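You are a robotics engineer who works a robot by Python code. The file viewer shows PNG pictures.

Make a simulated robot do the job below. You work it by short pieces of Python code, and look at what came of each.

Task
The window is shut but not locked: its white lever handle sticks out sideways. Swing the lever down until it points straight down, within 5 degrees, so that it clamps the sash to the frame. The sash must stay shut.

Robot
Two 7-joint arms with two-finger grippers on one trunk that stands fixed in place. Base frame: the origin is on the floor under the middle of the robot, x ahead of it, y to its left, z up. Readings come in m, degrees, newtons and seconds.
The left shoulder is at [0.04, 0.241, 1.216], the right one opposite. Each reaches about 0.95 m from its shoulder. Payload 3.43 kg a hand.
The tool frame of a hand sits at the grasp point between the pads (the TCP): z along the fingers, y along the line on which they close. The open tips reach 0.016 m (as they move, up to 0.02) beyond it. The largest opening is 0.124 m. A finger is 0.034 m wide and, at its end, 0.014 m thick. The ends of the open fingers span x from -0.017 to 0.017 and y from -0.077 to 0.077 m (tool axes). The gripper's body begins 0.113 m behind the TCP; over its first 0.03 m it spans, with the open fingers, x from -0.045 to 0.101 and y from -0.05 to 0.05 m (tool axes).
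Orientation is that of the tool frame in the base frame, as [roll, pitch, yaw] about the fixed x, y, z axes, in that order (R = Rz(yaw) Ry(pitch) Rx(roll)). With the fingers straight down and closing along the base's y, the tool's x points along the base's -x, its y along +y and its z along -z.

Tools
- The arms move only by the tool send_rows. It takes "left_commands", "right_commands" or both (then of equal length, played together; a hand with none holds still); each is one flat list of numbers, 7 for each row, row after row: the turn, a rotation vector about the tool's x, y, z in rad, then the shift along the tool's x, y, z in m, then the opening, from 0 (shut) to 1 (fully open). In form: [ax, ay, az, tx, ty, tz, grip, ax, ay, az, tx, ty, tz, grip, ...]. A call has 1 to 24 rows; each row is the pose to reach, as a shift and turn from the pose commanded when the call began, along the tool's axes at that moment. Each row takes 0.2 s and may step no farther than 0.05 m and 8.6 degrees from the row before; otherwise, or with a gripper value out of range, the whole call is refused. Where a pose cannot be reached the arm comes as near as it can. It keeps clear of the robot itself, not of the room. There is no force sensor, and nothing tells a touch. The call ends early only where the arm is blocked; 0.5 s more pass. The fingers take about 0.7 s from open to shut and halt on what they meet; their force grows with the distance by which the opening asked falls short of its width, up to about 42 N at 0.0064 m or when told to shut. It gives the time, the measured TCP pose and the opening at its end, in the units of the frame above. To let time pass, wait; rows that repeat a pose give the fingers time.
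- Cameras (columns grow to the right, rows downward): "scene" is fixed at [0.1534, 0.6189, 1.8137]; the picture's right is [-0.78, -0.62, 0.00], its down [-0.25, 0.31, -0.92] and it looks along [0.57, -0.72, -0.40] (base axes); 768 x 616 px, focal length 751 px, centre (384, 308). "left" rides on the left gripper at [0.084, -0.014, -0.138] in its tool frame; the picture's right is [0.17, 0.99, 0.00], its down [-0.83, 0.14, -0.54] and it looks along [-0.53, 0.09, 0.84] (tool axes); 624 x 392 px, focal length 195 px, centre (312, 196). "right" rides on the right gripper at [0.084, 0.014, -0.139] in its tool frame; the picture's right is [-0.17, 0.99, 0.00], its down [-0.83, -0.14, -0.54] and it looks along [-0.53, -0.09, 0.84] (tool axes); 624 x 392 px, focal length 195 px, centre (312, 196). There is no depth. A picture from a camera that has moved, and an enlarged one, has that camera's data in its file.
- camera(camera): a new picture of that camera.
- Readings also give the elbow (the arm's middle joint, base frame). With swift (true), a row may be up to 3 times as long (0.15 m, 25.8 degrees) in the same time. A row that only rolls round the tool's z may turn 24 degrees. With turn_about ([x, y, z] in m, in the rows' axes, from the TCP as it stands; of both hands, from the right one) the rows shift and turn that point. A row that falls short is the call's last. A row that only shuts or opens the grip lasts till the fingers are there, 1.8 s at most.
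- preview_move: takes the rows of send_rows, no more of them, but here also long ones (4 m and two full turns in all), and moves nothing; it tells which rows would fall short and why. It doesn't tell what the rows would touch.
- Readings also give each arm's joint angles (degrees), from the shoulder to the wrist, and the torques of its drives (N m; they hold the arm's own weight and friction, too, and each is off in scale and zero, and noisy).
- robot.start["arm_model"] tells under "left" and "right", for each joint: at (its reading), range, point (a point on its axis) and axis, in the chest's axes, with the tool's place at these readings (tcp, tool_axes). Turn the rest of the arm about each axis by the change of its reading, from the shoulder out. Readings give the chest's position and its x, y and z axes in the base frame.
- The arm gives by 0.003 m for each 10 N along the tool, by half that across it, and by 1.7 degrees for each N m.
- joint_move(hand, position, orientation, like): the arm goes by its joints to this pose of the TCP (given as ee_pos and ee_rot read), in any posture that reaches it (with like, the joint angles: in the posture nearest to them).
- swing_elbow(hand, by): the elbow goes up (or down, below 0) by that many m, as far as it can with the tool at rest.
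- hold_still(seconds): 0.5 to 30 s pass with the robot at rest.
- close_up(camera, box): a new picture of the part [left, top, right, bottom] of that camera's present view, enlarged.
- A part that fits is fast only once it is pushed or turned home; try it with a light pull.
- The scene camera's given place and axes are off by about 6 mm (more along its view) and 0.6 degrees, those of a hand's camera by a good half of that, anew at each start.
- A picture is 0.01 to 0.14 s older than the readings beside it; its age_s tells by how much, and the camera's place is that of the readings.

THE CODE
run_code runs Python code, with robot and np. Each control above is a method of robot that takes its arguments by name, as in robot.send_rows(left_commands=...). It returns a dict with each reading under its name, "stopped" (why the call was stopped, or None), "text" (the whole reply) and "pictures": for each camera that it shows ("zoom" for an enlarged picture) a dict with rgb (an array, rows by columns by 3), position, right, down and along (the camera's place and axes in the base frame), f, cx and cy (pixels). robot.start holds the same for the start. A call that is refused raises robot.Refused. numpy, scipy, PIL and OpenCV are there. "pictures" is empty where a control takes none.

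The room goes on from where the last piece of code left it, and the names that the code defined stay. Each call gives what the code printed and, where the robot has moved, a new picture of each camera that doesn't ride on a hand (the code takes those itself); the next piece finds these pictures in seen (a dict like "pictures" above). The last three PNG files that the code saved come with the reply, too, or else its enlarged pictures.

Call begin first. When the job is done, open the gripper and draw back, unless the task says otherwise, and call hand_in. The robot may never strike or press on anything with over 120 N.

Request:
begin()

```text
The code runs in /workdir/runs/start0.
time: 0.0
left_ee_pos: [0.3233, 0.2403, 1.4513]
left_ee_rot: [-179.9, 0.1, 180.0]
left_finger_gap: 0.124
left_joint angles: [-6.7, 146.7, 51.3, 84.9, -94.0, 154.2, 156.1]
left_joint torques: [6.2, 7.26, 3.22, -6.51, 0.12, 0.07, 0.05]
left_elbow: [0.0974, 0.4224, 1.5312]
right_ee_pos: [0.424, -0.143, 1.3101]
right_ee_rot: [180.0, 0.0, -179.9]
right_finger_gap: 0.1241
right_joint angles: [138.7, 33.0, -100.3, 94.2, -95.4, 130.6, -164.7]
right_joint torques: [20.84, -1.45, 6.66, -3.39, 0.17, 0.04, -0.01]
right_elbow: [0.2568, -0.4139, 1.4561]
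chest position: [-0.0001, 0.0001, 1.2152]
chest axes: [[1.0, 0.0, 0.0], [0.0, 1.0, 0.0], [0.0, 0.0, 1.0]]
at 0 s; pictures: scene
```

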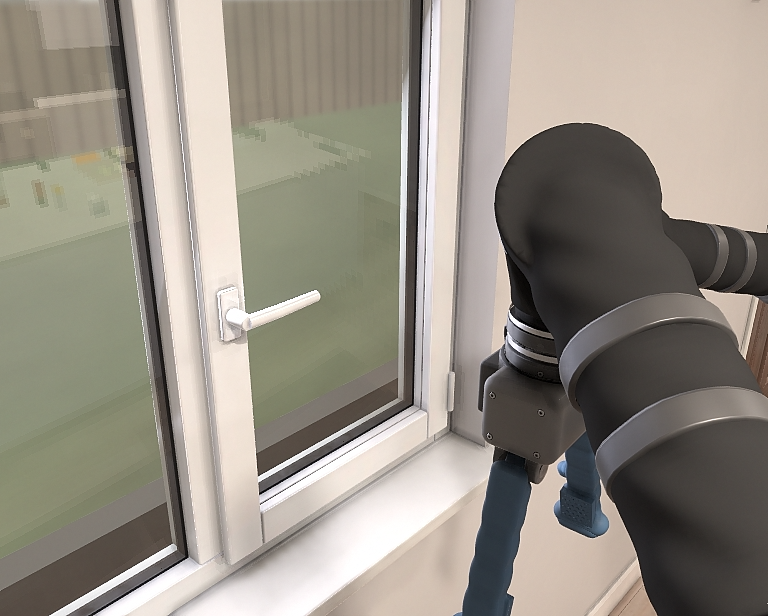

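```python
from PIL import Image
import json
print({k:v for k,v in robot.start.items() if k not in ('pictures','text')})
def save(p,name):
    Image.fromarray(p['rgb']).save(name)
L=robot.camera(camera='left'); R=robot.camera(camera='right')
print(L['text'])
pl=L['pictures']['left']; pr=R['pictures']['right']
save(pl,'l.png'); save(pr,'r.png')
Z=robot.close_up(camera='scene',box=[200,250,340,362])
pz=Z['pictures']['zoom']; save(pz,'z.png')
for p in (pl,pr,pz): print({k:v for k,v in p.items() if k!='rgb'}, p['rgb'].shape)
```

```text
{'stopped': None, 'time': 0.0, 'left_ee_pos': [0.3233, 0.2403, 1.4513], 'left_ee_rot': [-179.9, 0.1, 180.0], 'left_finger_gap': 0.124, 'left_joint angles': [-6.7, 146.7, 51.3, 84.9, -94.0, 154.2, 156.1], 'left_joint torques': [6.2, 7.26, 3.22, -6.51, 0.12, 0.07, 0.05], 'left_elbow': [0.0974, 0.4224, 1.5312], 'right_ee_pos': [0.424, -0.143, 1.3101], 'right_ee_rot': [180.0, 0.0, -179.9], 'right_finger_gap': 0.1241, 'right_joint angles': [138.7, 33.0, -100.3, 94.2, -95.4, 130.6, -164.7], 'right_joint torques': [20.84, -1.45, 6.66, -3.39, 0.17, 0.04, -0.01], 'right_elbow': [0.2568, -0.4139, 1.4561], 'chest position': [-0.0001, 0.0001, 1.2152], 'chest axes': [[1.0, 0.0, 0.0], [0.0, 1.0, 0.0], [0.0, 0.0, 1.0]], 'arm_model': {'left': {'at': [-6.75, 146.67, 51.31, 84.86, -94.0, 154.25, 156.11], 'range': [[-66.0, 170.0], [-23.0, 147.0], [-147.0, 147.0], [2.0, 144.0], [-164.0, 164.0], [-164.0, 164.0], [-172.0, 172.0]], 'point': [[0.04, 0.1684, 0.0], [0.04, 0.2413, 0.0], [0.0508, 0.3016, 0.0912], [0.0969, 0.4221, 0.3149], [0.1702, 0.3771, 0.385], [0.3235, 0.2413, 0.4813], [0.3235, 0.2413, 0.4263]], 'axis': [[0.0, -1.0, 0.0], [0.9931, 0.0, -0.1175], [-0.0982, -0.5494, -0.8298], [0.7347, 0.5224, -0.4328], [-0.6773, 0.6003, -0.4253], [-0.3506, 0.7919, 0.5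], [0.0, 0.0002, 1.0]], 'slides': [False, False, False, False, False, False, False], 'tcp': [0.3235, 0.2413, 0.2363], 'tool_axes': [[-1.0, 0.0, 0.0], [0.0, 1.0, -0.0002], [0.0, -0.0002, -1.0]]}, 'right': {'at': [138.75, 33.03, -100.28, 94.18, -95.44, 130.63, -164.73], 'range': [[-66.0, 170.0], [-23.0, 147.0], [-147.0, 147.0], [2.0, 144.0], [-164.0, 164.0], [-164.0, 164.0], [-172.0, 172.0]], 'point': [[0.04, -0.1683, 0.0], [0.04, -0.2412, 0.0], [0.1007, -0.3011, 0.0693], [0.2577, -0.4151, 0.2398], [0.3236, -0.3384, 0.2855], [0.4245, -0.1433, 0.3395], [0.4246, -0.1432, 0.2845]], 'axis': [[0.0, -1.0, 0.0], [0.7518, 0.0, -0.6594], [0.5528, -0.5451, 0.6303], [-0.6756, 0.1496, 0.7219], [0.4463, 0.8624, 0.2389], [-0.2272, 0.8359, -0.4996], [0.0003, 0.0007, -1.0]], 'slides': [False, False, False, False, False, False, False], 'tcp': [0.4246, -0.1431, 0.0945], 'tool_axes': [[-1.0, 0.0009, -0.0003], [0.0009, 1.0, 0.0007], [0.0003, 0.0007, -1.0]]}}}
taken
{'position': array([0.24  , 0.2267, 1.5916]), 'right': array([-1.664e-01,  9.861e-01, -2.000e-04]), 'down': array([0.8308, 0.1403, 0.5386]), 'along': array([ 0.5312,  0.0895, -0.8426]), 'f': 195.0, 'cx': 312.0, 'cy': 196.0, 'age_s': 0.089} (392, 624, 3)
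{'position': array([ 0.3401, -0.1278,  1.449 ]), 'right': array([1.659e-01, 9.861e-01, 3.000e-04]), 'down': array([ 0.8309, -0.1399,  0.5385]), 'along': array([ 0.5311, -0.089 , -0.8426]), 'f': 195.0, 'cx': 312.0, 'cy': 196.0, 'age_s': 0.102} (392, 624, 3)
{'position': array([0.1534, 0.6189, 1.8137]), 'right': array([-0.7846, -0.62  ,  0.    ]), 'down': array([-0.2488,  0.3148, -0.916 ]), 'along': array([ 0.5679, -0.7187, -0.4013]), 'f': 4121.4, 'cx': 1009.4, 'cy': 319.0, 'age_s': 0.1} (616, 768, 3)
at 0 s; pictures: l.png, r.png, z.png
```

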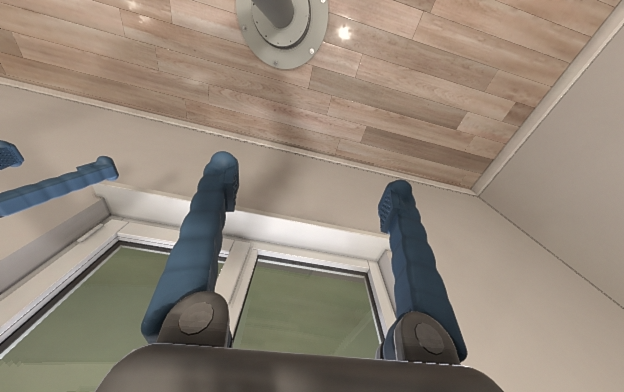

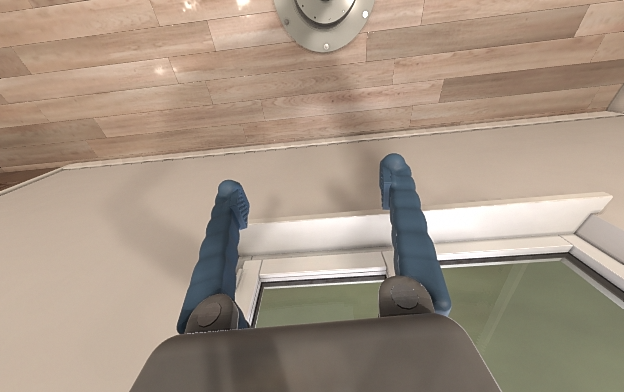

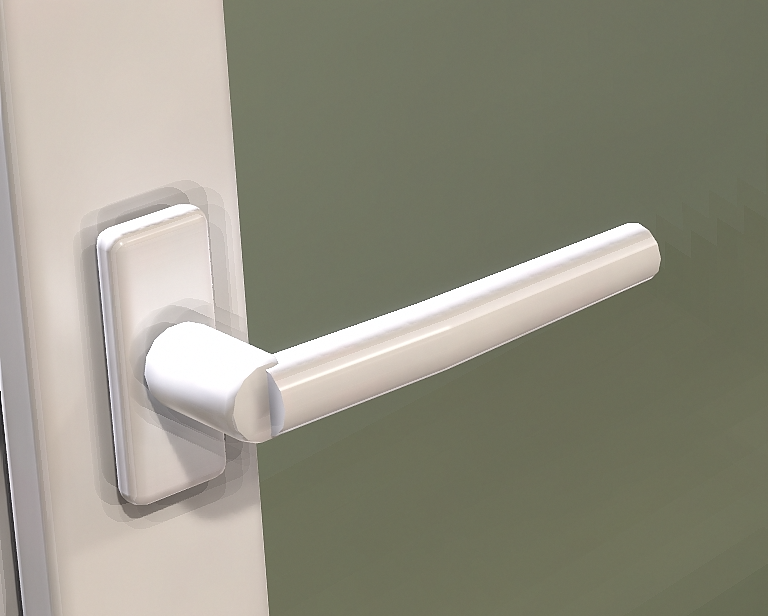

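```python
from scipy.spatial.transform import Rotation as Rot
np.set_printoptions(precision=4,suppress=True)
def ray(p,u,v):
    d=np.array(p['along'])+(u-p['cx'])/p['f']*np.array(p['right'])+(v-p['cy'])/p['f']*np.array(p['down'])
    return np.array(p['position']),d/np.linalg.norm(d)
def hit(p,u,v,n,c):
    o,d=ray(p,u,v); n=np.array(n,float); return o+d*(c-n@o)/(n@d)
def proj(p,X):
    d=np.array(X)-np.array(p['position']); z=d@np.array(p['along'])
    return np.array([p['cx']+p['f']*(d@np.array(p['right']))/z,p['cy']+p['f']*(d@np.array(p['down']))/z])
def tri(rs):
    A=np.zeros((3,3));b=np.zeros(3)
    for o,d in rs:
        M=np.eye(3)-np.outer(d,d);A+=M;b+=M@o
    X=np.linalg.solve(A,b)
    return X,[np.linalg.norm(np.cross(X-o,d)) for o,d in rs]
ps=robot.start['pictures']['scene']
for uv in [(65,166),(300,143),(600,113)]: print(hit(pr,*uv,[0,0,1],0))
for uv in [(0,78),(230,133),(472,190)]: print(hit(pl,*uv,[0,0,1],0))
# sill corner
print(tri([ray(pl,93,186),ray(ps,487,452)]))
print(tri([ray(pl,390,235),ray(pr,612,195)]))
print(tri([ray(pl,118,240),ray(ps,413,405),ray(pr,261,282)]))
print(tri([ray(pl,369,272),ray(pr,568,252)]))
```

```text
[ 0.6424 -2.1883  0.    ]
[ 0.7724 -0.2914  0.    ]
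[0.9115 1.8021 0.    ]
[ 0.6415 -1.9166  0.    ]
[ 0.761  -0.3534  0.    ]
[ 0.9236  1.883  -0.    ]
(array([ 1.0566, -1.0107,  0.5453]), [np.float64(0.0037023490610298485), np.float64(0.0037023490610300696)])
(array([0.7623, 0.6484, 0.988 ]), [np.float64(0.0032768322168785394), np.float64(0.0032768322168785216)])
(array([ 0.8724, -0.3837,  1.0741]), [np.float64(0.0046376104251529444), np.float64(0.002716126745029925), np.float64(0.002463297343746437)])
(array([0.9802, 0.625 , 1.0069]), [np.float64(0.0030138325894175804), np.float64(0.003013832589417693)])
at 0 s; pictures: none, as the robot has not moved
```

```python
state=dict(robot.start)
def pose(hand='right',s=None):
    s=s or state
    return np.array(s[hand+'_ee_pos']),Rot.from_euler('xyz',s[hand+'_ee_rot'],degrees=True)
def rel(p0,R0,p,R,g):
    return list((R0.inv()*R).as_rotvec())+list(R0.inv().apply(np.array(p)-p0))+[g]
def facing(roll,yaw=-4.0):
    # roll=0: tool x down, tool y left, tool z forward ; roll about the forward axis
    B=Rot.from_matrix(np.array([[0,0,-1],[0,1,0],[1,0,0]]).T)
    return Rot.from_euler('z',yaw,degrees=True)*Rot.from_euler('x',roll,degrees=True)*B
p0,R0=pose()
for r0 in (-90,90):
    rows=rel(p0,R0,[0.6,-0.03,1.41],facing(r0),1)+rel(p0,R0,[0.85,-0.03,1.41],facing(r0),1)+rel(p0,R0,[0.85,-0.01,1.36],facing(r0+45),1)+rel(p0,R0,[0.85,0.04,1.34],facing(r0+90),1)+rel(p0,R0,[0.7,0.04,1.34],facing(r0+90),1)
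    print(r0,robot.preview_move(right_commands=[float(x) for x in rows])['text'])
```

```text
-90 right hand would fall short: row 1 (row 1: joint 7 at its end (1 is at the shoulder); short by 0.194 m and 98.0 degrees; another posture of the arm reaches the last pose)
90 right hand would fall short: row 4 (row 4: the arm is stretched; short by 0.041 m and 249.0 degrees; another posture of the arm reaches the last pose)
at 0 s; pictures: scene
```

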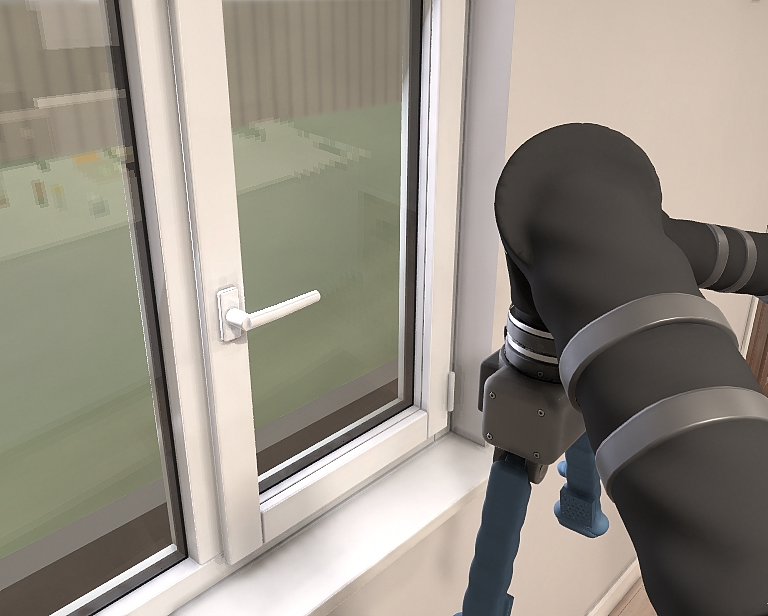

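```python
from scipy.optimize import least_squares
AM=robot.start['arm_model']; CH=np.array(robot.start['chest position'])
def fk(q,hand='right',full=False):
    m=AM[hand]; Rm=np.eye(3); t=np.zeros(3); pts=[]
    for i in range(7):
        a=np.array(m['axis'][i]);a=a/np.linalg.norm(a);c=np.array(m['point'][i])
        pts.append(Rm@c+t+CH)
        Ri=Rot.from_rotvec(a*np.radians(q[i]-m['at'][i])).as_matrix()
        t=t+Rm@(c-Ri@c); Rm=Rm@Ri
    p=Rm@np.array(m['tcp'])+t+CH; Rt=Rot.from_matrix(Rm@np.array(m['tool_axes']).T)
    return (p,Rt,pts) if full else (p,Rt)
def ik(p,Rt,q0,hand='right',w=1e-4):
    rg=np.array(AM[hand]['range']); q0=np.clip(q0,rg[:,0]+1,rg[:,1]-1)
    def f(q):
        pp,RR=fk(q,hand); return np.r_[pp-p,0.3*(RR*Rt.inv()).as_rotvec(),w*np.radians(q-q0)*10]
    s=least_squares(f,q0,bounds=(rg[:,0],rg[:,1])); return s.x,np.linalg.norm(s.fun[:6])
rng=np.random.default_rng(0)
rg=np.array(AM['right']['range'])
for r0 in (90,-90):
  print('r0',r0)
  for k in range(8):
    q0=np.array(AM['right']['at']) if k==0 else rng.uniform(rg[:,0],rg[:,1])
    q,e=ik(np.array([0.6,-0.03,1.41]),facing(r0),q0)
    if e>2e-3: continue
    out=[q.round(0)];es=[]
    el=fk(q,full=True)[2][3]
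    for p,r in [([0.85,-0.03,1.41],0),([0.85,-0.01,1.36],45),([0.85,0.04,1.34],90)]:
        q,e=ik(np.array(p),facing(r0+r),q); out.append(q.round(0)); es.append(round(e,4))
    print(k,el,es); print(np.array(out))
```

```text
r0 90
0 [ 0.257  -0.3189  1.5015] [np.float64(0.0), np.float64(0.0), np.float64(0.0)]
[[ 145.   17. -115.  114. -164.   96.   -9.]
 [ 120.    5. -113.   59. -160.   61.  -17.]
 [ 118.    2. -118.   61. -164.   63.   36.]
 [ 115.   -5. -117.   54. -164.   64.   81.]]
1 [ 0.359  -0.3442  1.3658] [np.float64(0.0), np.float64(0.0), np.float64(0.0)]
[[115.  21. -82. 114. 164. 123. -48.]
 [ 95.   3. -60.  59. 164.  73. -52.]
 [ 84.  -2. -49.  61. 150.  73. -12.]
 [ 80. -12. -39.  54. 139.  69.  32.]]
3 [ 0.4061 -0.2568  1.1873] [np.float64(0.0), np.float64(0.0), np.float64(0.0)]
[[  82.    6.  -48.  114.   47. -136. -172.]
 [ 112.    7.  -96.   59.   44.  -66. -172.]
 [ 101.    6.  -84.   61.   33.  -72. -128.]
 [  94.   -3.  -72.   54.   22.  -73.  -88.]]
5 [ 0.257  -0.3189  1.5015] [np.float64(0.0), np.float64(0.0), np.float64(0.0)]
[[ 145.   17. -115.  114. -164.   96.   -9.]
 [ 120.    5. -113.   59. -160.   61.  -17.]
 [ 118.    2. -118.   61. -164.   63.   36.]
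 [ 115.   -5. -117.   54. -164.   64.   81.]]
7 [ 0.257  -0.3189  1.5015] [np.float64(0.0), np.float64(0.0), np.float64(0.0)]
[[ 145.   17. -115.  114. -164.   96.   -9.]
 [ 120.    5. -113.   59. -160.   61.  -17.]
 [ 118.    2. -118.   61. -164.   63.   36.]
 [ 115.   -5. -117.   54. -164.   64.   81.]]
r0 -90
0 [ 0.1972 -0.2739  1.5459] [np.float64(0.0012), np.float64(0.0), np.float64(0.0)]
[[ 158.    9. -129.  114. -152.   81. -172.]
 [ 134.   -7. -147.   59. -136.   44. -172.]
 [ 126.   -3. -135.   61. -151.   55. -131.]
 [ 118.   -6. -123.   54. -159.   62.  -95.]]
1 [ 0.1302 -0.2013  1.5693] [np.float64(0.0012), np.float64(0.0), np.float64(0.0)]
[[ 170.   -3. -142.  114. -141.   63. -153.]
 [ 134.   -7. -147.   59. -136.   44. -172.]
 [ 126.   -3. -135.   61. -151.   55. -131.]
 [ 118.   -6. -123.   54. -159.   62.  -95.]]
3 [ 0.3468 -0.0867  1.0843] [np.float64(0.0), np.float64(0.0), np.float64(0.0)]
[[  62.  -23.  -23.  114.    4. -115.  -42.]
 [  82.  -11.  -24.   59.   -1.  -69.  -37.]
 [  74.  -19.  -13.   61.  -15.  -63.    1.]
 [  75.  -23.  -16.   54.  -23.  -61.   53.]]
at 0 s; pictures: none, as the robot has not moved
```

```python
def ikm(p,Rt,q0,hand='right'):
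    rg=np.array(AM[hand]['range']); mid=rg.mean(1); hw=(rg[:,1]-rg[:,0])/2
    def f(q):
        pp,RR=fk(q,hand); return np.r_[pp-p,0.3*(RR*Rt.inv()).as_rotvec(),3e-3*((q-mid)/hw)**3]
    s=least_squares(f,np.clip(q0,rg[:,0]+1,rg[:,1]-1),bounds=(rg[:,0],rg[:,1])); return s.x,np.linalg.norm(s.fun[:6])
seenq=[]
for r0 in (90,-90):
  print('r0',r0)
  for k in range(14):
    q0=rng.uniform(rg[:,0],rg[:,1])
    q,e=ikm(np.array([0.85,-0.01,1.36]),facing(r0+45),q0)
    if e>2e-3 or any(np.abs(q-s).max()<5 for s in seenq): continue
    seenq.append(q); out=[]; es=[]; els=[]
    for p,r in [([0.62,-0.03,1.41],0),([0.85,-0.03,1.41],0),([0.85,-0.01,1.36],45),([0.85,0.04,1.34],90),([0.7,0.04,1.34],90)]:
        qq,e=ik(np.array(p),facing(r0+r),q); out.append(qq.round(0)); es.append(float(round(e,4))); els.append(fk(qq,full=True)[2][3])
    print(k,els[0],els[2],es); print(np.array(out))
```

```text
r0 90
0 [ 0.383  -0.3321  1.3109] [ 0.4001 -0.18    1.1742] [0.0, 0.0, 0.0, 0.0, 0.0]
[[104.  19. -72. 111. 154. 125. -59.]
 [ 90.  -0. -49.  59. 156.  73. -60.]
 [ 80.  -7. -37.  61. 143.  71. -19.]
 [ 77. -17. -29.  54. 132.  66.  27.]
 [ 62. -16. -33.  93. 119.  96.   3.]]
3 [ 0.3214 -0.3421  1.429 ] [ 0.3958 -0.2475  1.307 ] [0.0, 0.0, 0.0, 0.0, 0.0]
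[[ 128.   21.  -99.  111.   70. -108. -139.]
 [ 114.    6. -100.   59.   46.  -65. -170.]
 [ 104.    6.  -90.   61.   36.  -71. -125.]
 [  97.   -2.  -78.   54.   26.  -72.  -85.]
 [  84.    4.  -63.   93.   30. -110.  -82.]]
13 [ 0.1853 -0.2477  1.5528] [ 0.3623 -0.22    1.3906] [0.0, 0.0, 0.0, 0.0, 0.0]
[[ 160.    4. -135.  111. -148.   73.   15.]
 [ 129.   -1. -134.   59. -145.   51.   -2.]
 [ 121.    1. -124.   61. -160.   60.   40.]
 [ 115.   -5. -117.   54. -164.   64.   81.]
 [ 135.    0. -125.   93. -164.   85.   92.]]
r0 -90
1 [ 0.3698 -0.3402  1.3435] [ 0.4046 -0.2409  1.2617] [0.0, 0.0, 0.0, 0.0, 0.0]
[[ 110.   20.  -79.  111.   65. -121.   32.]
 [ 106.    7.  -85.   59.   38.  -69.    2.]
 [  96.    5.  -74.   61.   27.  -73.   45.]
 [  89.   -5.  -62.   54.   15.  -72.   85.]
 [  73.   -4.  -48.   93.   15. -106.   82.]]
5 [ 0.3973 -0.3125  1.2636] [ 0.3906 -0.1477  1.1564] [0.0, 0.0, 0.0, 0.0612, 0.019]
[[ 95.  16. -63. 111. 144. 129. 109.]
 [ 85.  -5. -36.  59. 148.  71. 112.]
 [ 76. -13. -25.  61. 137.  67. 153.]
 [ 69. -23.  -6.  68. 138.  63. 172.]
 [ 58. -23. -25.  96. 118.  92. 172.]]
9 [ 0.1682 -0.2281  1.5595] [ 0.3553 -0.2104  1.4015] [0.0, 0.0012, 0.0, 0.0, 0.0]
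[[ 163.    1. -139.  111. -145.   68. -160.]
 [ 134.   -7. -147.   59. -136.   44. -172.]
 [ 124.   -1. -129.   61. -156.   58. -136.]
 [ 115.   -5. -117.   54. -164.   64. -100.]
 [ 135.    0. -125.   93. -164.   85.  -88.]]
at 0 s; pictures: none, as the robot has not moved
```

```python
def upd(r):
    state.update({k:v for k,v in r.items() if k not in('pictures','text')}); 
    print('stopped',r['stopped'],'t',r['time'],r['right_ee_pos'],r['right_ee_rot'],'gap',r['right_finger_gap'],'\n q',r['right_joint angles'],'\n tau',r['right_joint torques'])
    return r
P=np.array([0.57,-0.04,1.41]); Rt=facing(-90)
q,e=ik(P,Rt,np.array([110,20,-79,111,65,-121,32.])); print(q,e)
r=upd(robot.joint_move(hand='right',position=P.tolist(),orientation=Rt.as_euler('xyz',degrees=True).tolist(),like=q.tolist()))
print(r['text'])
def cam(name='right',fn=None):
    p=robot.camera(camera=name)['pictures'][name]
    if fn: save(p,fn)
    return p
def zoom(name,box,fn=None):
    p=robot.close_up(camera=name,box=[int(b) for b in box])['pictures']['zoom']
    if fn: save(p,fn)
    return p
a1=cam('right','r.png')
```

```text
[ 113.0709   22.1971  -78.4983  119.1694   75.4663 -132.198    41.9201] 3.866276166619259e-06
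stopped None t 5.7 [0.5701, -0.0404, 1.4104] [-90.0, -0.2, -93.9] gap 0.1241 
 q [139.6, 21.3, -105.8, 119.2, 77.8, -108.0, 49.9] 
 tau [20.81, 1.54, 6.07, -3.61, -0.64, -0.58, -0.02]
time: 5.7
left_ee_pos: [0.3233, 0.2403, 1.4513]
left_ee_rot: [-179.9, 0.1, 180.0]
left_finger_gap: 0.124
left_joint angles: [-6.7, 146.7, 51.3, 84.9, -94.0, 154.2, 156.1]
left_joint torques: [6.42, 7.29, 3.36, -6.54, 0.14, 0.08, 0.02]
left_elbow: [0.0974, 0.4224, 1.5312]
right_ee_pos: [0.5701, -0.0404, 1.4104]
right_ee_rot: [-90.0, -0.2, -93.9]
right_finger_gap: 0.1241
right_joint angles: [139.6, 21.3, -105.8, 119.2, 77.8, -108.0, 49.9]
right_joint torques: [20.81, 1.54, 6.07, -3.61, -0.64, -0.58, -0.02]
right_elbow: [0.2762, -0.3454, 1.4764]
chest position: [-0.0001, 0.0001, 1.2152]
chest axes: [[1.0, 0.0, 0.0], [0.0, 1.0, 0.0], [0.0, 0.0, 1.0]]
at 6 s; pictures: scene, r.png
```

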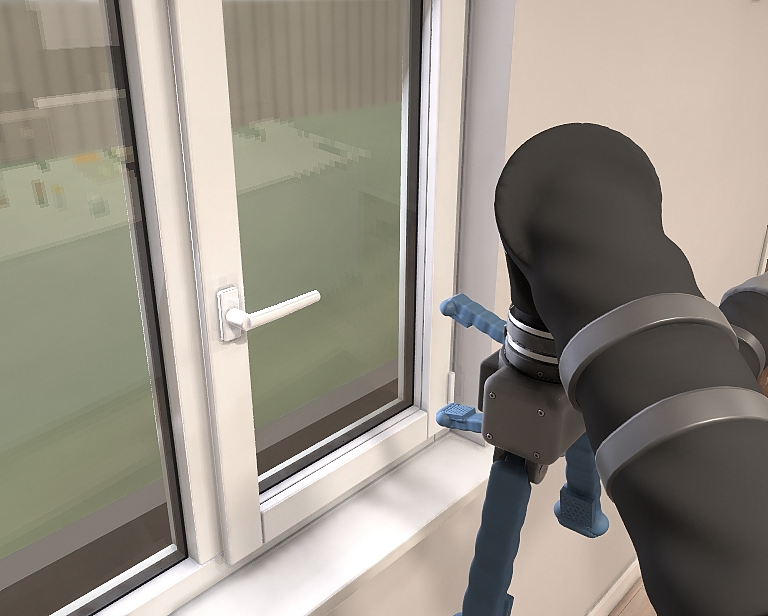

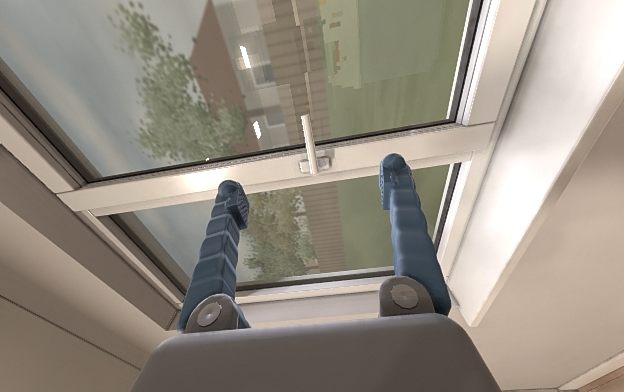

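```python
z1=zoom('right',[262,105,366,185],'z.png'); print({k:v for k,v in z1.items() if k!='rgb'},z1['rgb'].shape)
print(tri([ray(a1,305,115),ray(pz,645,248)]))
print(tri([ray(a1,314,172),ray(pz,258,405)]))
```

```text
{'position': array([ 0.426 , -0.1129,  1.396 ]), 'right': array([ 0.0106,  0.165 , -0.9863]), 'down': array([-0.4812,  0.8655,  0.1397]), 'along': array([0.8766, 0.473 , 0.0885]), 'f': 955.3, 'cx': 302.2, 'cy': 445.9, 'age_s': 0.103} (392, 624, 3)
(array([ 0.8154, -0.0728,  1.4179]), [np.float64(0.0022685353435628205), np.float64(0.0022685353435628365)])
(array([0.8254, 0.0467, 1.4179]), [np.float64(0.004807124355326959), np.float64(0.004807124355327131)])
at 6 s; pictures: z.png
```

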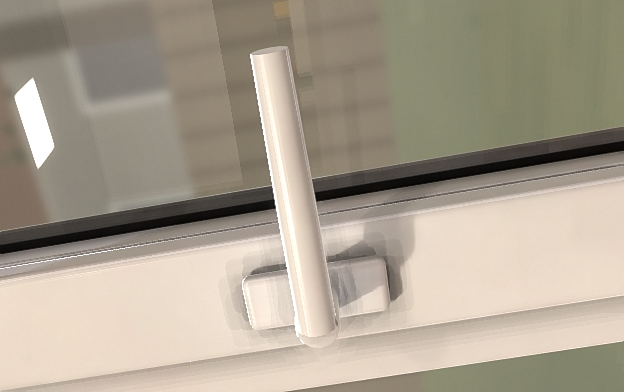

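```python
from scipy.spatial.transform import Slerp
cmd={'p':P.copy(),'R':Rt,'g':1.0}
def send(poses,g=None):
    g=cmd['g'] if g is None else g
    rows=[]
    for p,R in poses: rows+=rel(cmd['p'],cmd['R'],p,R,g)
    r=upd(robot.send_rows(right_commands=[float(x) for x in rows]))
    cmd['p']=np.array(poses[-1][0]);cmd['R']=poses[-1][1];cmd['g']=g
    pm,Rm=pose(); print(' err',pm-cmd['p'],np.degrees((Rm*cmd['R'].inv()).as_rotvec()))
    if r['stopped']: print(r['text'])
    return r
def line(p,R=None,g=None,step=0.025,astep=5):
    R=cmd['R'] if R is None else R; p=np.array(p,float)
    n=int(max(1,np.ceil(np.linalg.norm(p-cmd['p'])/step),np.ceil(np.degrees((cmd['R'].inv()*R).magnitude())/astep)))
    sl=Slerp([0,1],Rot.concatenate([cmd['R'],R]))
    return send([(cmd['p']+(p-cmd['p'])*(i/n),sl(i/n)) for i in range(1,n+1)],g)
def zoomat(name,p,X,w=104,fn=None):
    H,W=p['rgb'].shape[:2]; u,v=proj(p,X); h=w*H/W
    return zoom(name,[u-w/2,v-h/2,u+w/2,v+h/2],fn)
line([0.72,0.0,1.50]); robot.hold_still(seconds=0.5)
a2=cam('right'); z2=zoomat('right',a2,[0.835,0.01,1.418],220,'z2.png')
line([0.72,0.0,1.33]); robot.hold_still(seconds=0.5)
a3=cam('right'); z3=zoomat('right',a3,[0.835,0.01,1.418],220,'z3.png')
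line([0.72,0.09,1.418]); robot.hold_still(seconds=0.5)
a4=cam('right'); z4=zoomat('right',a4,[0.835,0.01,1.418],220,'z4.png')
```

```text
stopped None t 7.9 [0.719, 0.0007, 1.5018] [-90.1, -0.2, -94.0] gap 0.1241 
 q [130.7, 10.0, -100.9, 78.4, 66.0, -83.7, 18.0] 
 tau [26.54, 3.73, 6.53, -3.61, -0.74, -0.14, -0.07]
 err [-0.001   0.0007  0.0018] [-0.1925  0.1137 -0.0002]
stopped None t 10.3 [0.7198, -0.0007, 1.3301] [-90.1, -0.1, -93.9] gap 0.1241 
 q [120.4, 12.3, -109.5, 95.0, 54.6, -93.8, 41.5] 
 tau [27.92, 2.38, 7.68, -2.75, -0.64, -0.47, -0.06]
 err [-0.0002 -0.0007  0.0001] [-0.0929  0.1067  0.0999]
stopped None t 12.6 [0.7206, 0.0886, 1.4176] [-90.2, -0.1, -94.0] gap 0.1241 
 q [124.2, -1.4, -103.0, 74.9, 62.5, -89.9, 29.1] 
 tau [28.57, 5.34, 6.87, -3.35, -0.8, -0.24, -0.11]
 err [ 0.0006 -0.0014 -0.0004] [-0.0858  0.2065 -0.0002]
at 13 s; pictures: scene, z2.png, z3.png, z4.png
```

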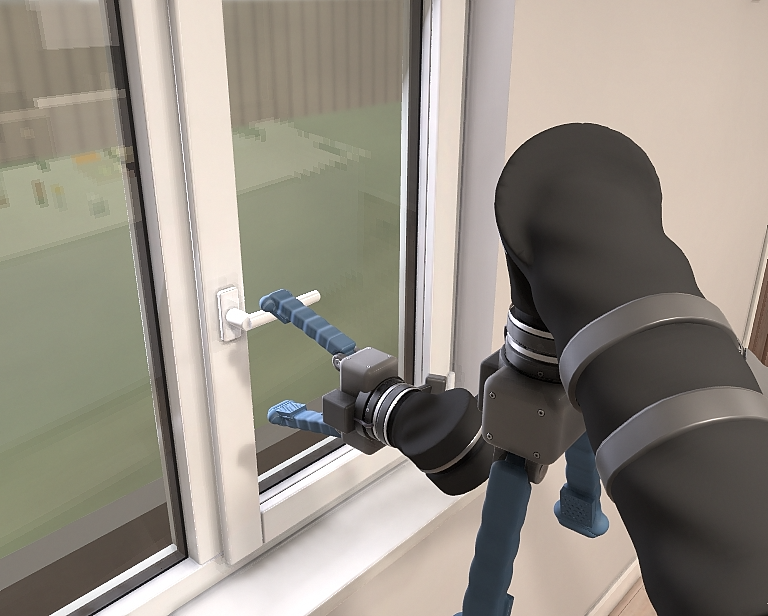

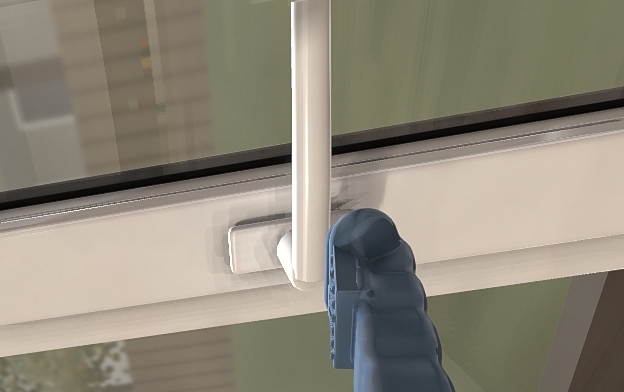

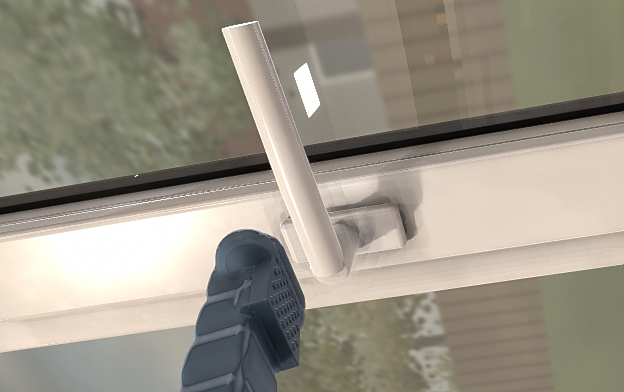

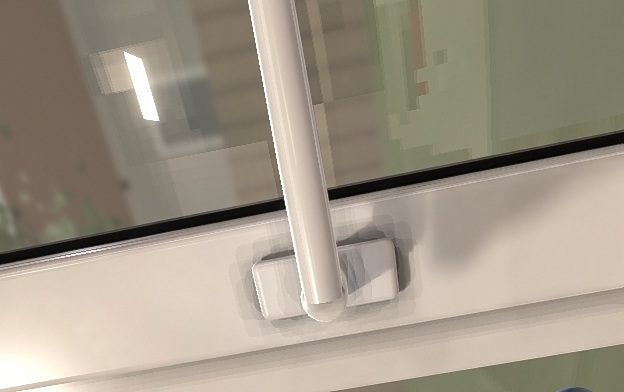

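```python
# lever root front (flat end at hub)
print('root',tri([ray(z1,319,336),ray(z2,310,281),ray(z3,330,276),ray(z4,325,303)]))
print('root+scene',tri([ray(z1,319,336),ray(z2,310,281),ray(z3,330,276),ray(z4,325,303),ray(pz,276,402)]))
print('tip',tri([ray(z1,269,51),ray(z2,310,-2),ray(z3,240,26)]))
print('tip+scene',tri([ray(z1,269,51),ray(z2,310,-2),ray(z3,240,26),ray(pz,650,250)]))
print('plate top left',tri([ray(z1,253,330),ray(z2,233,274),ray(z4,263,320),ray(pz,113,243)]))
print('plate top right',tri([ray(z1,244,279),ray(z2,229,228),ray(z4,253,264),ray(pz,206,209)]))
print('plate bot left',tri([ray(z1,389,310),ray(z3,405,247),ray(z4,397,298),ray(pz,135,506)]))
print('plate bot right',tri([ray(z1,385,257),ray(z3,396,204),ray(z4,394,239),ray(pz,226,470)]))
save(a2,'a2.png');save(a3,'a3.png');save(a4,'a4.png')
```

```text
root (array([0.8296, 0.0508, 1.4202]), [np.float64(0.0007289917316578182), np.float64(0.0007170154126747453), np.float64(0.001314813398422315), np.float64(0.000475748284584175)])
root+scene (array([0.8215, 0.048 , 1.4188]), [np.float64(0.0012145228763517462), np.float64(0.004069418043451896), np.float64(0.001575538287146335), np.float64(0.0014720720565856175), np.float64(0.003733234386994988)])
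tip (array([ 0.8253, -0.0715,  1.4205]), [np.float64(0.0008239615027884301), np.float64(0.0005486343430314528), np.float64(0.0013162603706148945)])
tip+scene (array([ 0.8157, -0.0719,  1.4188]), [np.float64(0.0015591839705071445), np.float64(0.004183443759147135), np.float64(0.002437577391564668), np.float64(0.003609168737204273)])
plate top left (array([0.8612, 0.0564, 1.4524]), [np.float64(0.0018650307466477464), np.float64(0.0027936986119078172), np.float64(0.0020092549271675483), np.float64(0.004723964673749637)])
plate top right (array([0.8604, 0.0297, 1.4519]), [np.float64(0.0015038735194161166), np.float64(0.0036056179167700013), np.float64(0.0023581426522008902), np.float64(0.004122583950226489)])
plate bot left (array([0.8611, 0.0572, 1.3848]), [np.float64(0.0026256118495871926), np.float64(0.0010757480271050208), np.float64(0.002147409443732426), np.float64(0.0044304772617626345)])
plate bot right (array([0.8599, 0.0304, 1.3836]), [np.float64(0.0025755216945263343), np.float64(0.001083556379626541), np.float64(0.002352652730036996), np.float64(0.003600385629541347)])
at 13 s; pictures: a2.png, a3.png, a4.png
```

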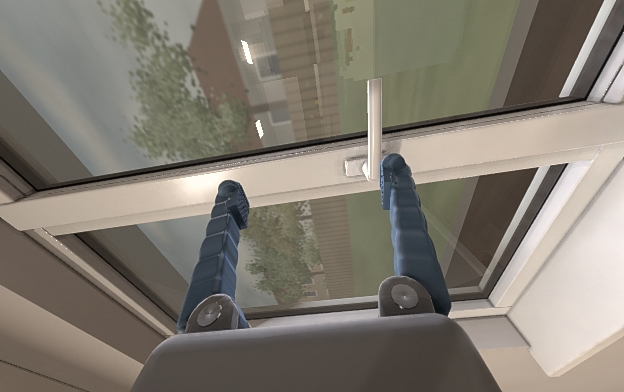

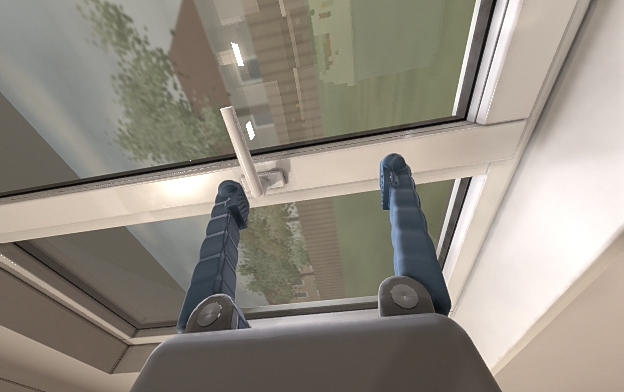

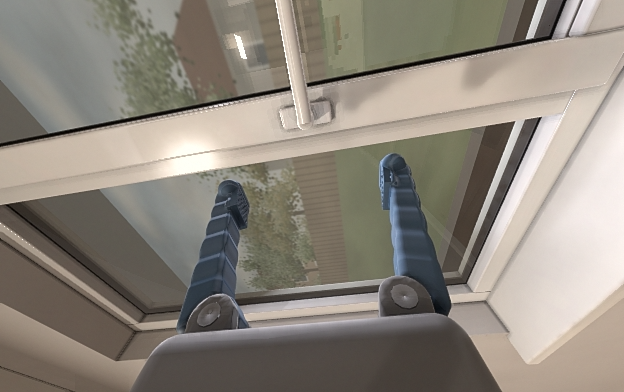

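```python
line([0.73,0.0,1.44],facing(0),astep=7); robot.hold_still(seconds=0.5)
a5=cam('right'); z5=zoomat('right',a5,[0.835,0.0,1.418],220,'z5.png')
line([0.73,0.09,1.47],facing(40),astep=7); robot.hold_still(seconds=0.5)
a6=cam('right'); z6=zoomat('right',a6,[0.835,0.0,1.418],220,'z6.png')
save(a5,'a5.png')
```

```text
stopped None t 16.2 [0.7313, -0.0002, 1.4416] [-169.2, 89.9, -173.0] gap 0.1241 
 q [112.5, 12.0, -83.8, 83.4, 52.4, -94.7, 105.4] 
 tau [28.93, 2.77, 8.49, -1.28, -0.81, -0.22, 0.0]
 err [ 0.0013 -0.0002  0.0016] [-0.012   0.0993  0.2   ]
stopped None t 18.4 [0.7294, 0.0903, 1.4695] [90.4, 49.9, 86.2] gap 0.1241 
 q [109.7, -4.1, -73.8, 66.5, 46.3, -96.6, 138.3] 
 tau [29.02, 3.37, 6.96, -0.29, -0.72, -0.05, 0.06]
 err [-0.0006  0.0003 -0.0005] [ 0.1173  0.25   -0.1062]
at 19 s; pictures: scene, z5.png, z6.png, a5.png
```

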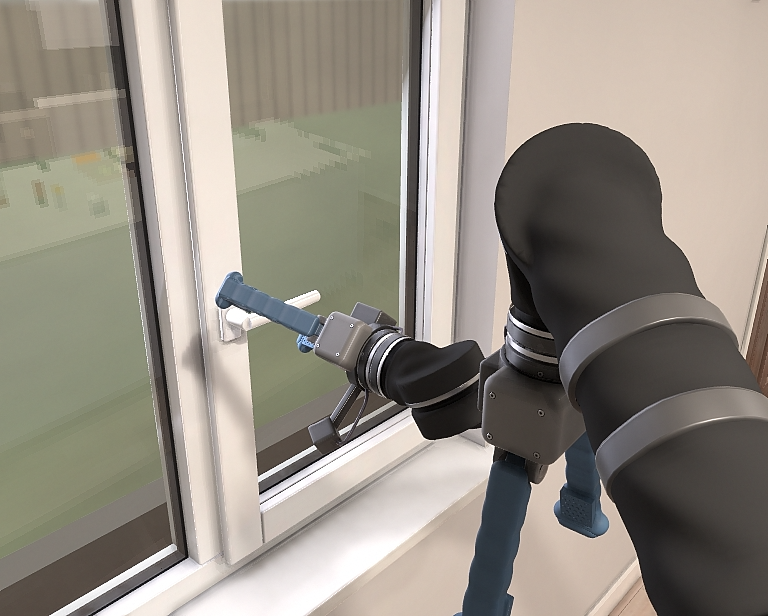

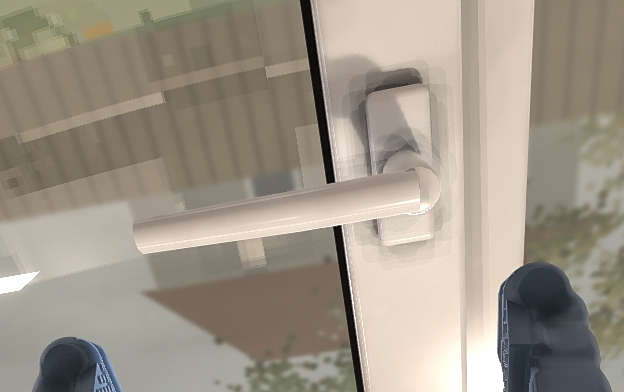

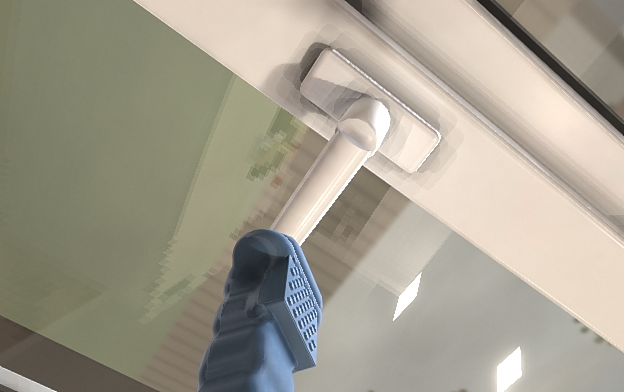

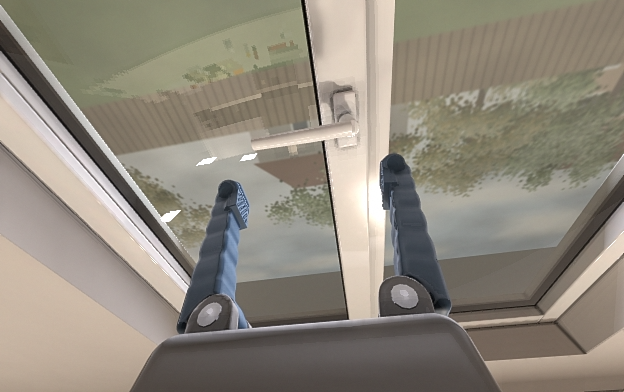

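```python
obs={
'root':[(z1,319,336),(z2,310,281),(z3,330,276),(z4,325,303),(z5,421,186),(z6,356,139),(pz,274,402)],
'tip':[(z1,269,52),(z2,310,-2),(z3,240,27),(z5,137,238),(pz,646,250)],
'TL':[(z1,253,331),(z2,233,274),(z4,263,321),(z5,434,238),(z6,441,138),(pz,111,241)],
'TR':[(z1,243,278),(z2,229,228),(z4,252,263),(z5,381,246),(z6,412,174),(pz,206,208)],
'BL':[(z1,390,310),(z3,405,247),(z4,398,298),(z5,428,84),(z6,327,48),(pz,133,508)],
'BR':[(z1,386,256),(z3,396,203),(z4,395,238),(z5,367,93),(z6,299,90),(pz,227,472)],
}
def pert(p,e):
    M=np.array([p['right'],p['down'],p['along']]).T
    M2=M@Rot.from_rotvec(e[3:]).as_matrix()
    q=dict(p); q['position']=np.array(p['position'])+M@e[:3]; q['right'],q['down'],q['along']=M2.T; return q
names=list(obs)
def isscene(p): return abs(p['position'][1]-0.6189)<1e-3
def res(x):
    eh,es=x[:6],x[6:12]; out=[eh[:3]/0.0025,eh[3:]/np.radians(0.3),es[:3]/0.005,es[3:]/np.radians(0.5)]
    for i,n in enumerate(names):
        X=x[12+3*i:15+3*i]
        for p,u,v in obs[n]:
            q=pert(p,es if isscene(p) else eh); o,d=ray(q,u,v)
            out.append(np.cross(X-o,d)/0.0008)
    return np.concatenate(out)
x0=np.r_[np.zeros(12),np.concatenate([tri([ray(*o) for o in obs[n]])[0] for n in names])]
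s=least_squares(res,x0); x=s.x; cov=np.linalg.inv(s.jac.T@s.jac)
print(x[:3],np.degrees(x[3:6]),x[6:9],np.degrees(x[9:12]),np.sqrt(np.mean(s.fun[12:]**2)))
PT={}
for i,n in enumerate(names): PT[n]=x[12+3*i:15+3*i]; print(n,PT[n],np.sqrt(np.diag(cov))[12+3*i:15+3*i])
EH,ES=x[:6],x[6:12]
print('plate centre',np.mean([PT[n] for n in ('TL','TR','BL','BR')],0))
# window yaw from horizontal lines
def hdir(p,uv1,uv2,e):
    q=pert(p,e); n=np.cross(ray(q,*uv1)[1],ray(q,*uv2)[1]); d=np.cross(n,[0,0,1]); d/=np.linalg.norm(d); d*=np.sign(d[1]); return np.degrees(np.arctan2(-d[0],d[1]))
print(hdir(ps,(259,493),(413,405),ES),hdir(ps,(264,544),(427,440),ES),hdir(a1,(461,122),(491,0),EH),hdir(a1,(475,326),(622,101),EH))
```

```text
[ 0.0023 -0.0033 -0.0028] [-0.2464 -0.0868  0.2254] [-0.0014 -0.0006  0.0011] [ 0.2176 -0.168   0.2654] 0.5598177661545094
root [0.8275 0.0475 1.4174] [0.0026 0.0004 0.0004]
tip [ 0.8232 -0.0741  1.4177] [0.0026 0.0005 0.0005]
TL [0.8681 0.0562 1.4519] [0.0027 0.0004 0.0004]
TR [0.8676 0.0288 1.4516] [0.0027 0.0004 0.0004]
BL [0.8682 0.0569 1.3836] [0.0027 0.0004 0.0004]
BR [0.8675 0.0295 1.3824] [0.0027 0.0004 0.0004]
plate centre [0.8679 0.0428 1.4174]
-5.062896832089316 -4.719226493273063 -5.061923056304724 -5.111489140151
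at 19 s; pictures: none, as the robot has not moved
```

```python
YAW=-5.0
nrm=Rot.from_euler('z',YAW,degrees=True).apply([1,0,0]); side=Rot.from_euler('z',YAW,degrees=True).apply([0,-1,0])
C=np.array([0.834,0.0462,1.4175]); RAD=0.085
def arc(th,d=0.0,rad=None,C_=None):
    rad=RAD if rad is None else rad; C_=C if C_ is None else C_
    t=np.radians(th); return C_+rad*(np.cos(t)*side+np.sin(t)*np.array([0,0,-1.]))+d*nrm, facing(-90+th,YAW)
line(*arc(0,-0.10),astep=7,g=0.5)
line(*arc(0,-0.045),step=0.015); upd(robot.hold_still(seconds=0.5))
a7=cam('right','r.png'); z7=zoom('scene',[190,230,400,398],'z.png')
```

```text
stopped None t 23.3 [0.7262, -0.0297, 1.4183] [-89.9, 0.0, -94.8] gap 0.0618 
 q [125.8, 15.5, -105.1, 90.0, 58.8, -87.5, 29.2] 
 tau [28.57, 2.74, 7.23, -2.76, -0.66, -0.29, -0.04]
 err [-0.0008  0.0001  0.0008] [-0.0085 -0.0996  0.2   ]
stopped None t 24.6 [0.7816, -0.0362, 1.417] [-89.8, 0.0, -94.9] gap 0.0618 
 q [122.7, 12.6, -106.4, 78.0, 54.1, -77.2, 22.6] 
 tau [29.62, 2.19, 7.52, -2.67, -0.73, -0.22, -0.07]
 err [-0.0002 -0.0016 -0.0005] [-0.0173 -0.1993  0.1   ]
stopped None t 25.1 [0.7818, -0.0359, 1.4166] [-89.9, 0.0, -94.9] gap 0.0618 
 q [122.6, 12.5, -106.4, 77.9, 54.0, -77.1, 22.6] 
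 tau [30.03, 2.82, 7.34, -2.82, -0.66, -0.27, 0.01]
at 25 s; pictures: scene, r.png, z.png
```

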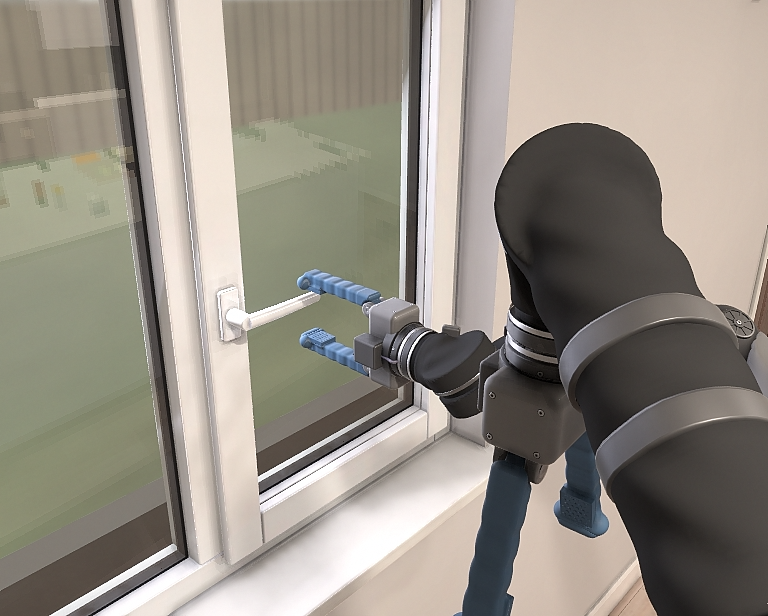

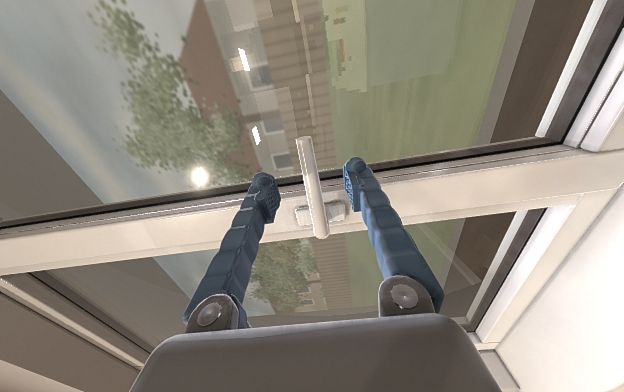

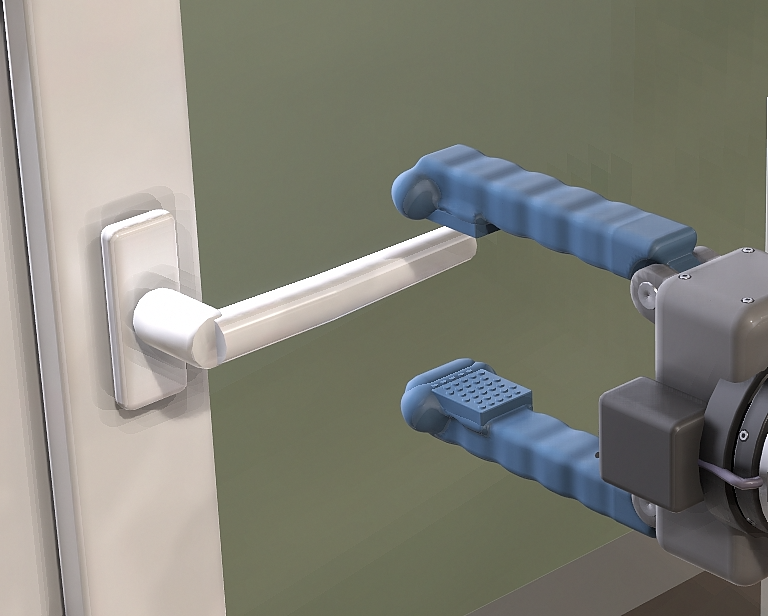

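```python
line(*arc(0,0.0),step=0.01); upd(robot.hold_still(seconds=0.5))
z8=zoom('right',[210,100,420,270],'r.png'); z7=zoom('scene',[200,250,360,378],'z.png')
rows=[]
for th in (15,30,45,60,75,90): rows+=rel(cmd['p'],cmd['R'],*arc(th),0.5)
print(robot.preview_move(right_commands=[float(v) for v in rows])['text'])
```

```text
stopped None t 26.6 [0.825, -0.0375, 1.4166] [-89.8, 0.0, -94.8] gap 0.0618 
 q [119.4, 8.9, -106.5, 66.4, 51.1, -69.0, 16.7] 
 tau [31.62, 2.05, 6.71, -2.82, -0.7, -0.08, -0.04]
 err [-0.0016  0.001  -0.0009] [-0.0171 -0.1993  0.2   ]
stopped None t 27.1 [0.8252, -0.0373, 1.4165] [-89.9, 0.1, -94.8] gap 0.0618 
 q [119.4, 8.9, -106.5, 66.4, 51.0, -68.9, 16.7] 
 tau [32.09, 3.11, 6.87, -2.7, -0.62, -0.26, -0.06]
every row is in reach
at 27 s; pictures: scene, r.png, z.png
```

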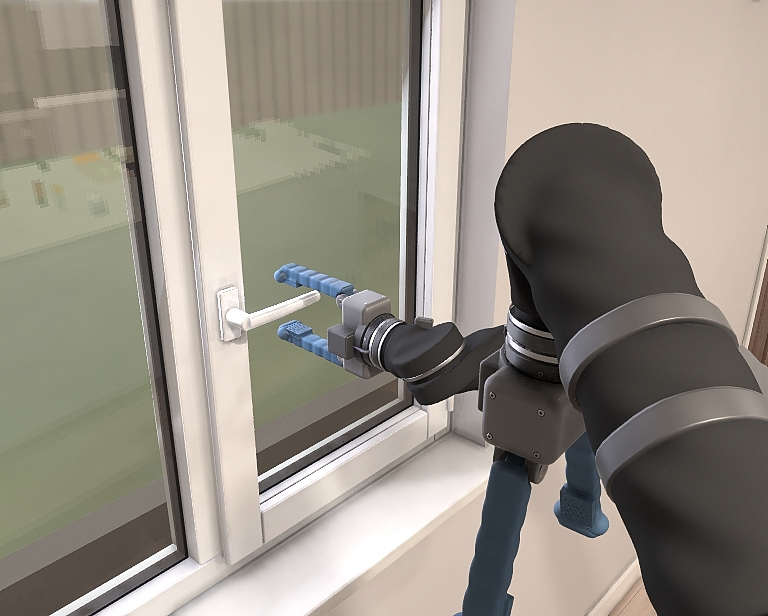

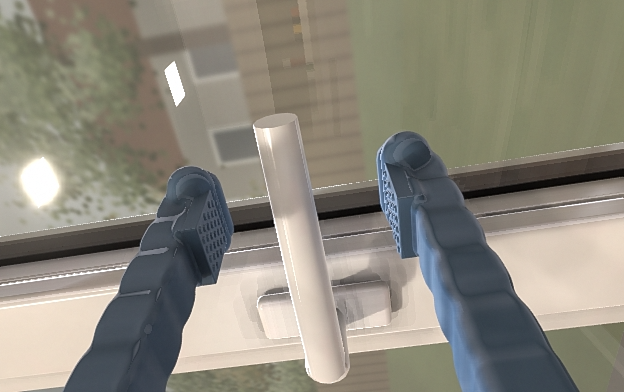

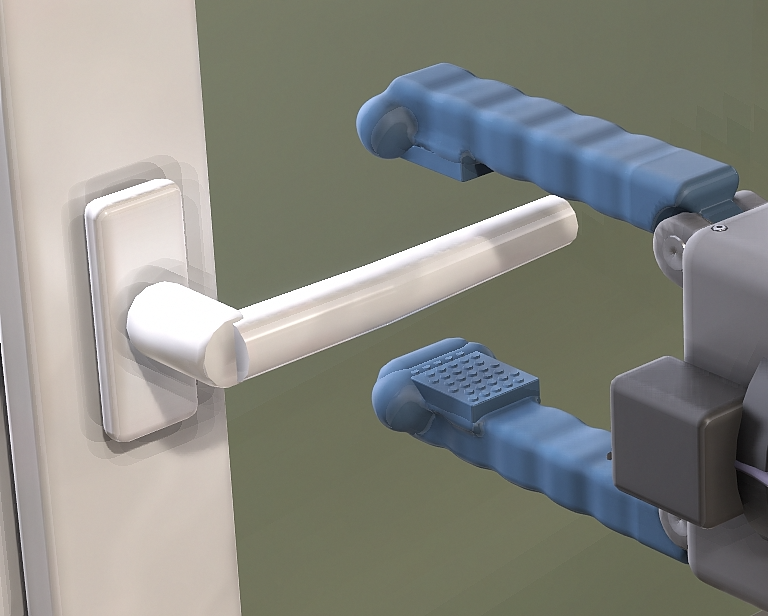

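```python
pm,Rm=pose(); qz=pert(z7,ES)
for uv in [(411,376),(470,403),(538,378),(474,351),(400,365),(455,339)]:
    X=hit(qz,*uv,[0,0,1],pm[2]-0.031); print(uv,Rm.inv().apply(X-pm))
for uv in [(240,350),(390,293),(565,220)]:
    X=hit(qz,*uv,[0,0,1],1.4175); print('lever',uv,Rm.inv().apply(X-pm))
qh=pert(z8,EH)
for uv in [(276,121),(302,240),(327,372)]:
    print(Rm.inv().apply(hit(qh,*uv,nrm,nrm@C)-pm))
```

```text
(411, 376) [-0.0185  0.031   0.0062]
(470, 403) [-0.0189  0.031  -0.0196]
(538, 378) [ 0.0048  0.031  -0.0212]
(474, 351) [0.0046 0.031  0.006 ]
(400, 365) [-0.0158  0.0311  0.0142]
(455, 339) [0.0064 0.031  0.0163]
lever (240, 350) [-0.0819 -0.0009 -0.0022]
lever (390, 293) [-0.0308 -0.001  -0.0023]
lever (565, 220) [ 0.0369 -0.0011  0.0011]
[0.0368 0.0005 0.0014]
[-0.0117  0.0008  0.0015]
[-0.0902 -0.0007  0.0018]
at 27 s; pictures: none, as the robot has not moved
```

```python
D=0.007
line(*arc(0,D),step=0.004); 
send([(cmd['p'],cmd['R'])]*2,g=0.25)
send([(cmd['p'],cmd['R'])]*3,g=0.0); upd(robot.hold_still(seconds=0.5))
z8=zoom('right',[210,100,420,270],'r.png'); z7=zoom('scene',[200,250,360,378],'z.png')
```

```text
stopped None t 28.0 [0.8318, -0.04, 1.4155] [-89.9, 0.1, -94.8] gap 0.0618 
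 q [119.8, 8.2, -108.2, 64.4, 51.3, -66.6, 16.3] 
 tau [33.23, 2.22, 6.24, -2.96, -0.65, -0.12, -0.1]
 err [-0.0018 -0.0009 -0.002 ] [ 0.0911 -0.1082  0.1999]
stopped None t 29.0 [0.8318, -0.0399, 1.4156] [-89.9, 0.1, -94.8] gap 0.031 
 q [119.8, 8.2, -108.2, 64.4, 51.3, -66.6, 16.3] 
 tau [32.13, 2.79, 6.79, -2.61, -0.63, -0.19, -0.02]
 err [-0.0018 -0.0008 -0.0019] [ 0.0911 -0.1082  0.1999]
stopped None t 30.2 [0.833, -0.0397, 1.418] [-89.8, 0.0, -94.8] gap 0.0028 
 q [119.9, 8.2, -108.1, 64.4, 51.4, -66.6, 16.1] 
 tau [28.53, 2.39, 6.02, -2.28, -0.1, -0.07, -0.05]
 err [-0.0006 -0.0006  0.0005] [-0.0171 -0.1993  0.2   ]
stopped None t 30.7 [0.833, -0.0397, 1.418] [-89.8, 0.0, -94.8] gap 0.0028 
 q [119.9, 8.2, -108.1, 64.4, 51.4, -66.6, 16.1] 
 tau [28.64, 2.44, 5.64, -2.59, -0.09, -0.05, -0.07]
at 31 s; pictures: scene, r.png, z.png
```

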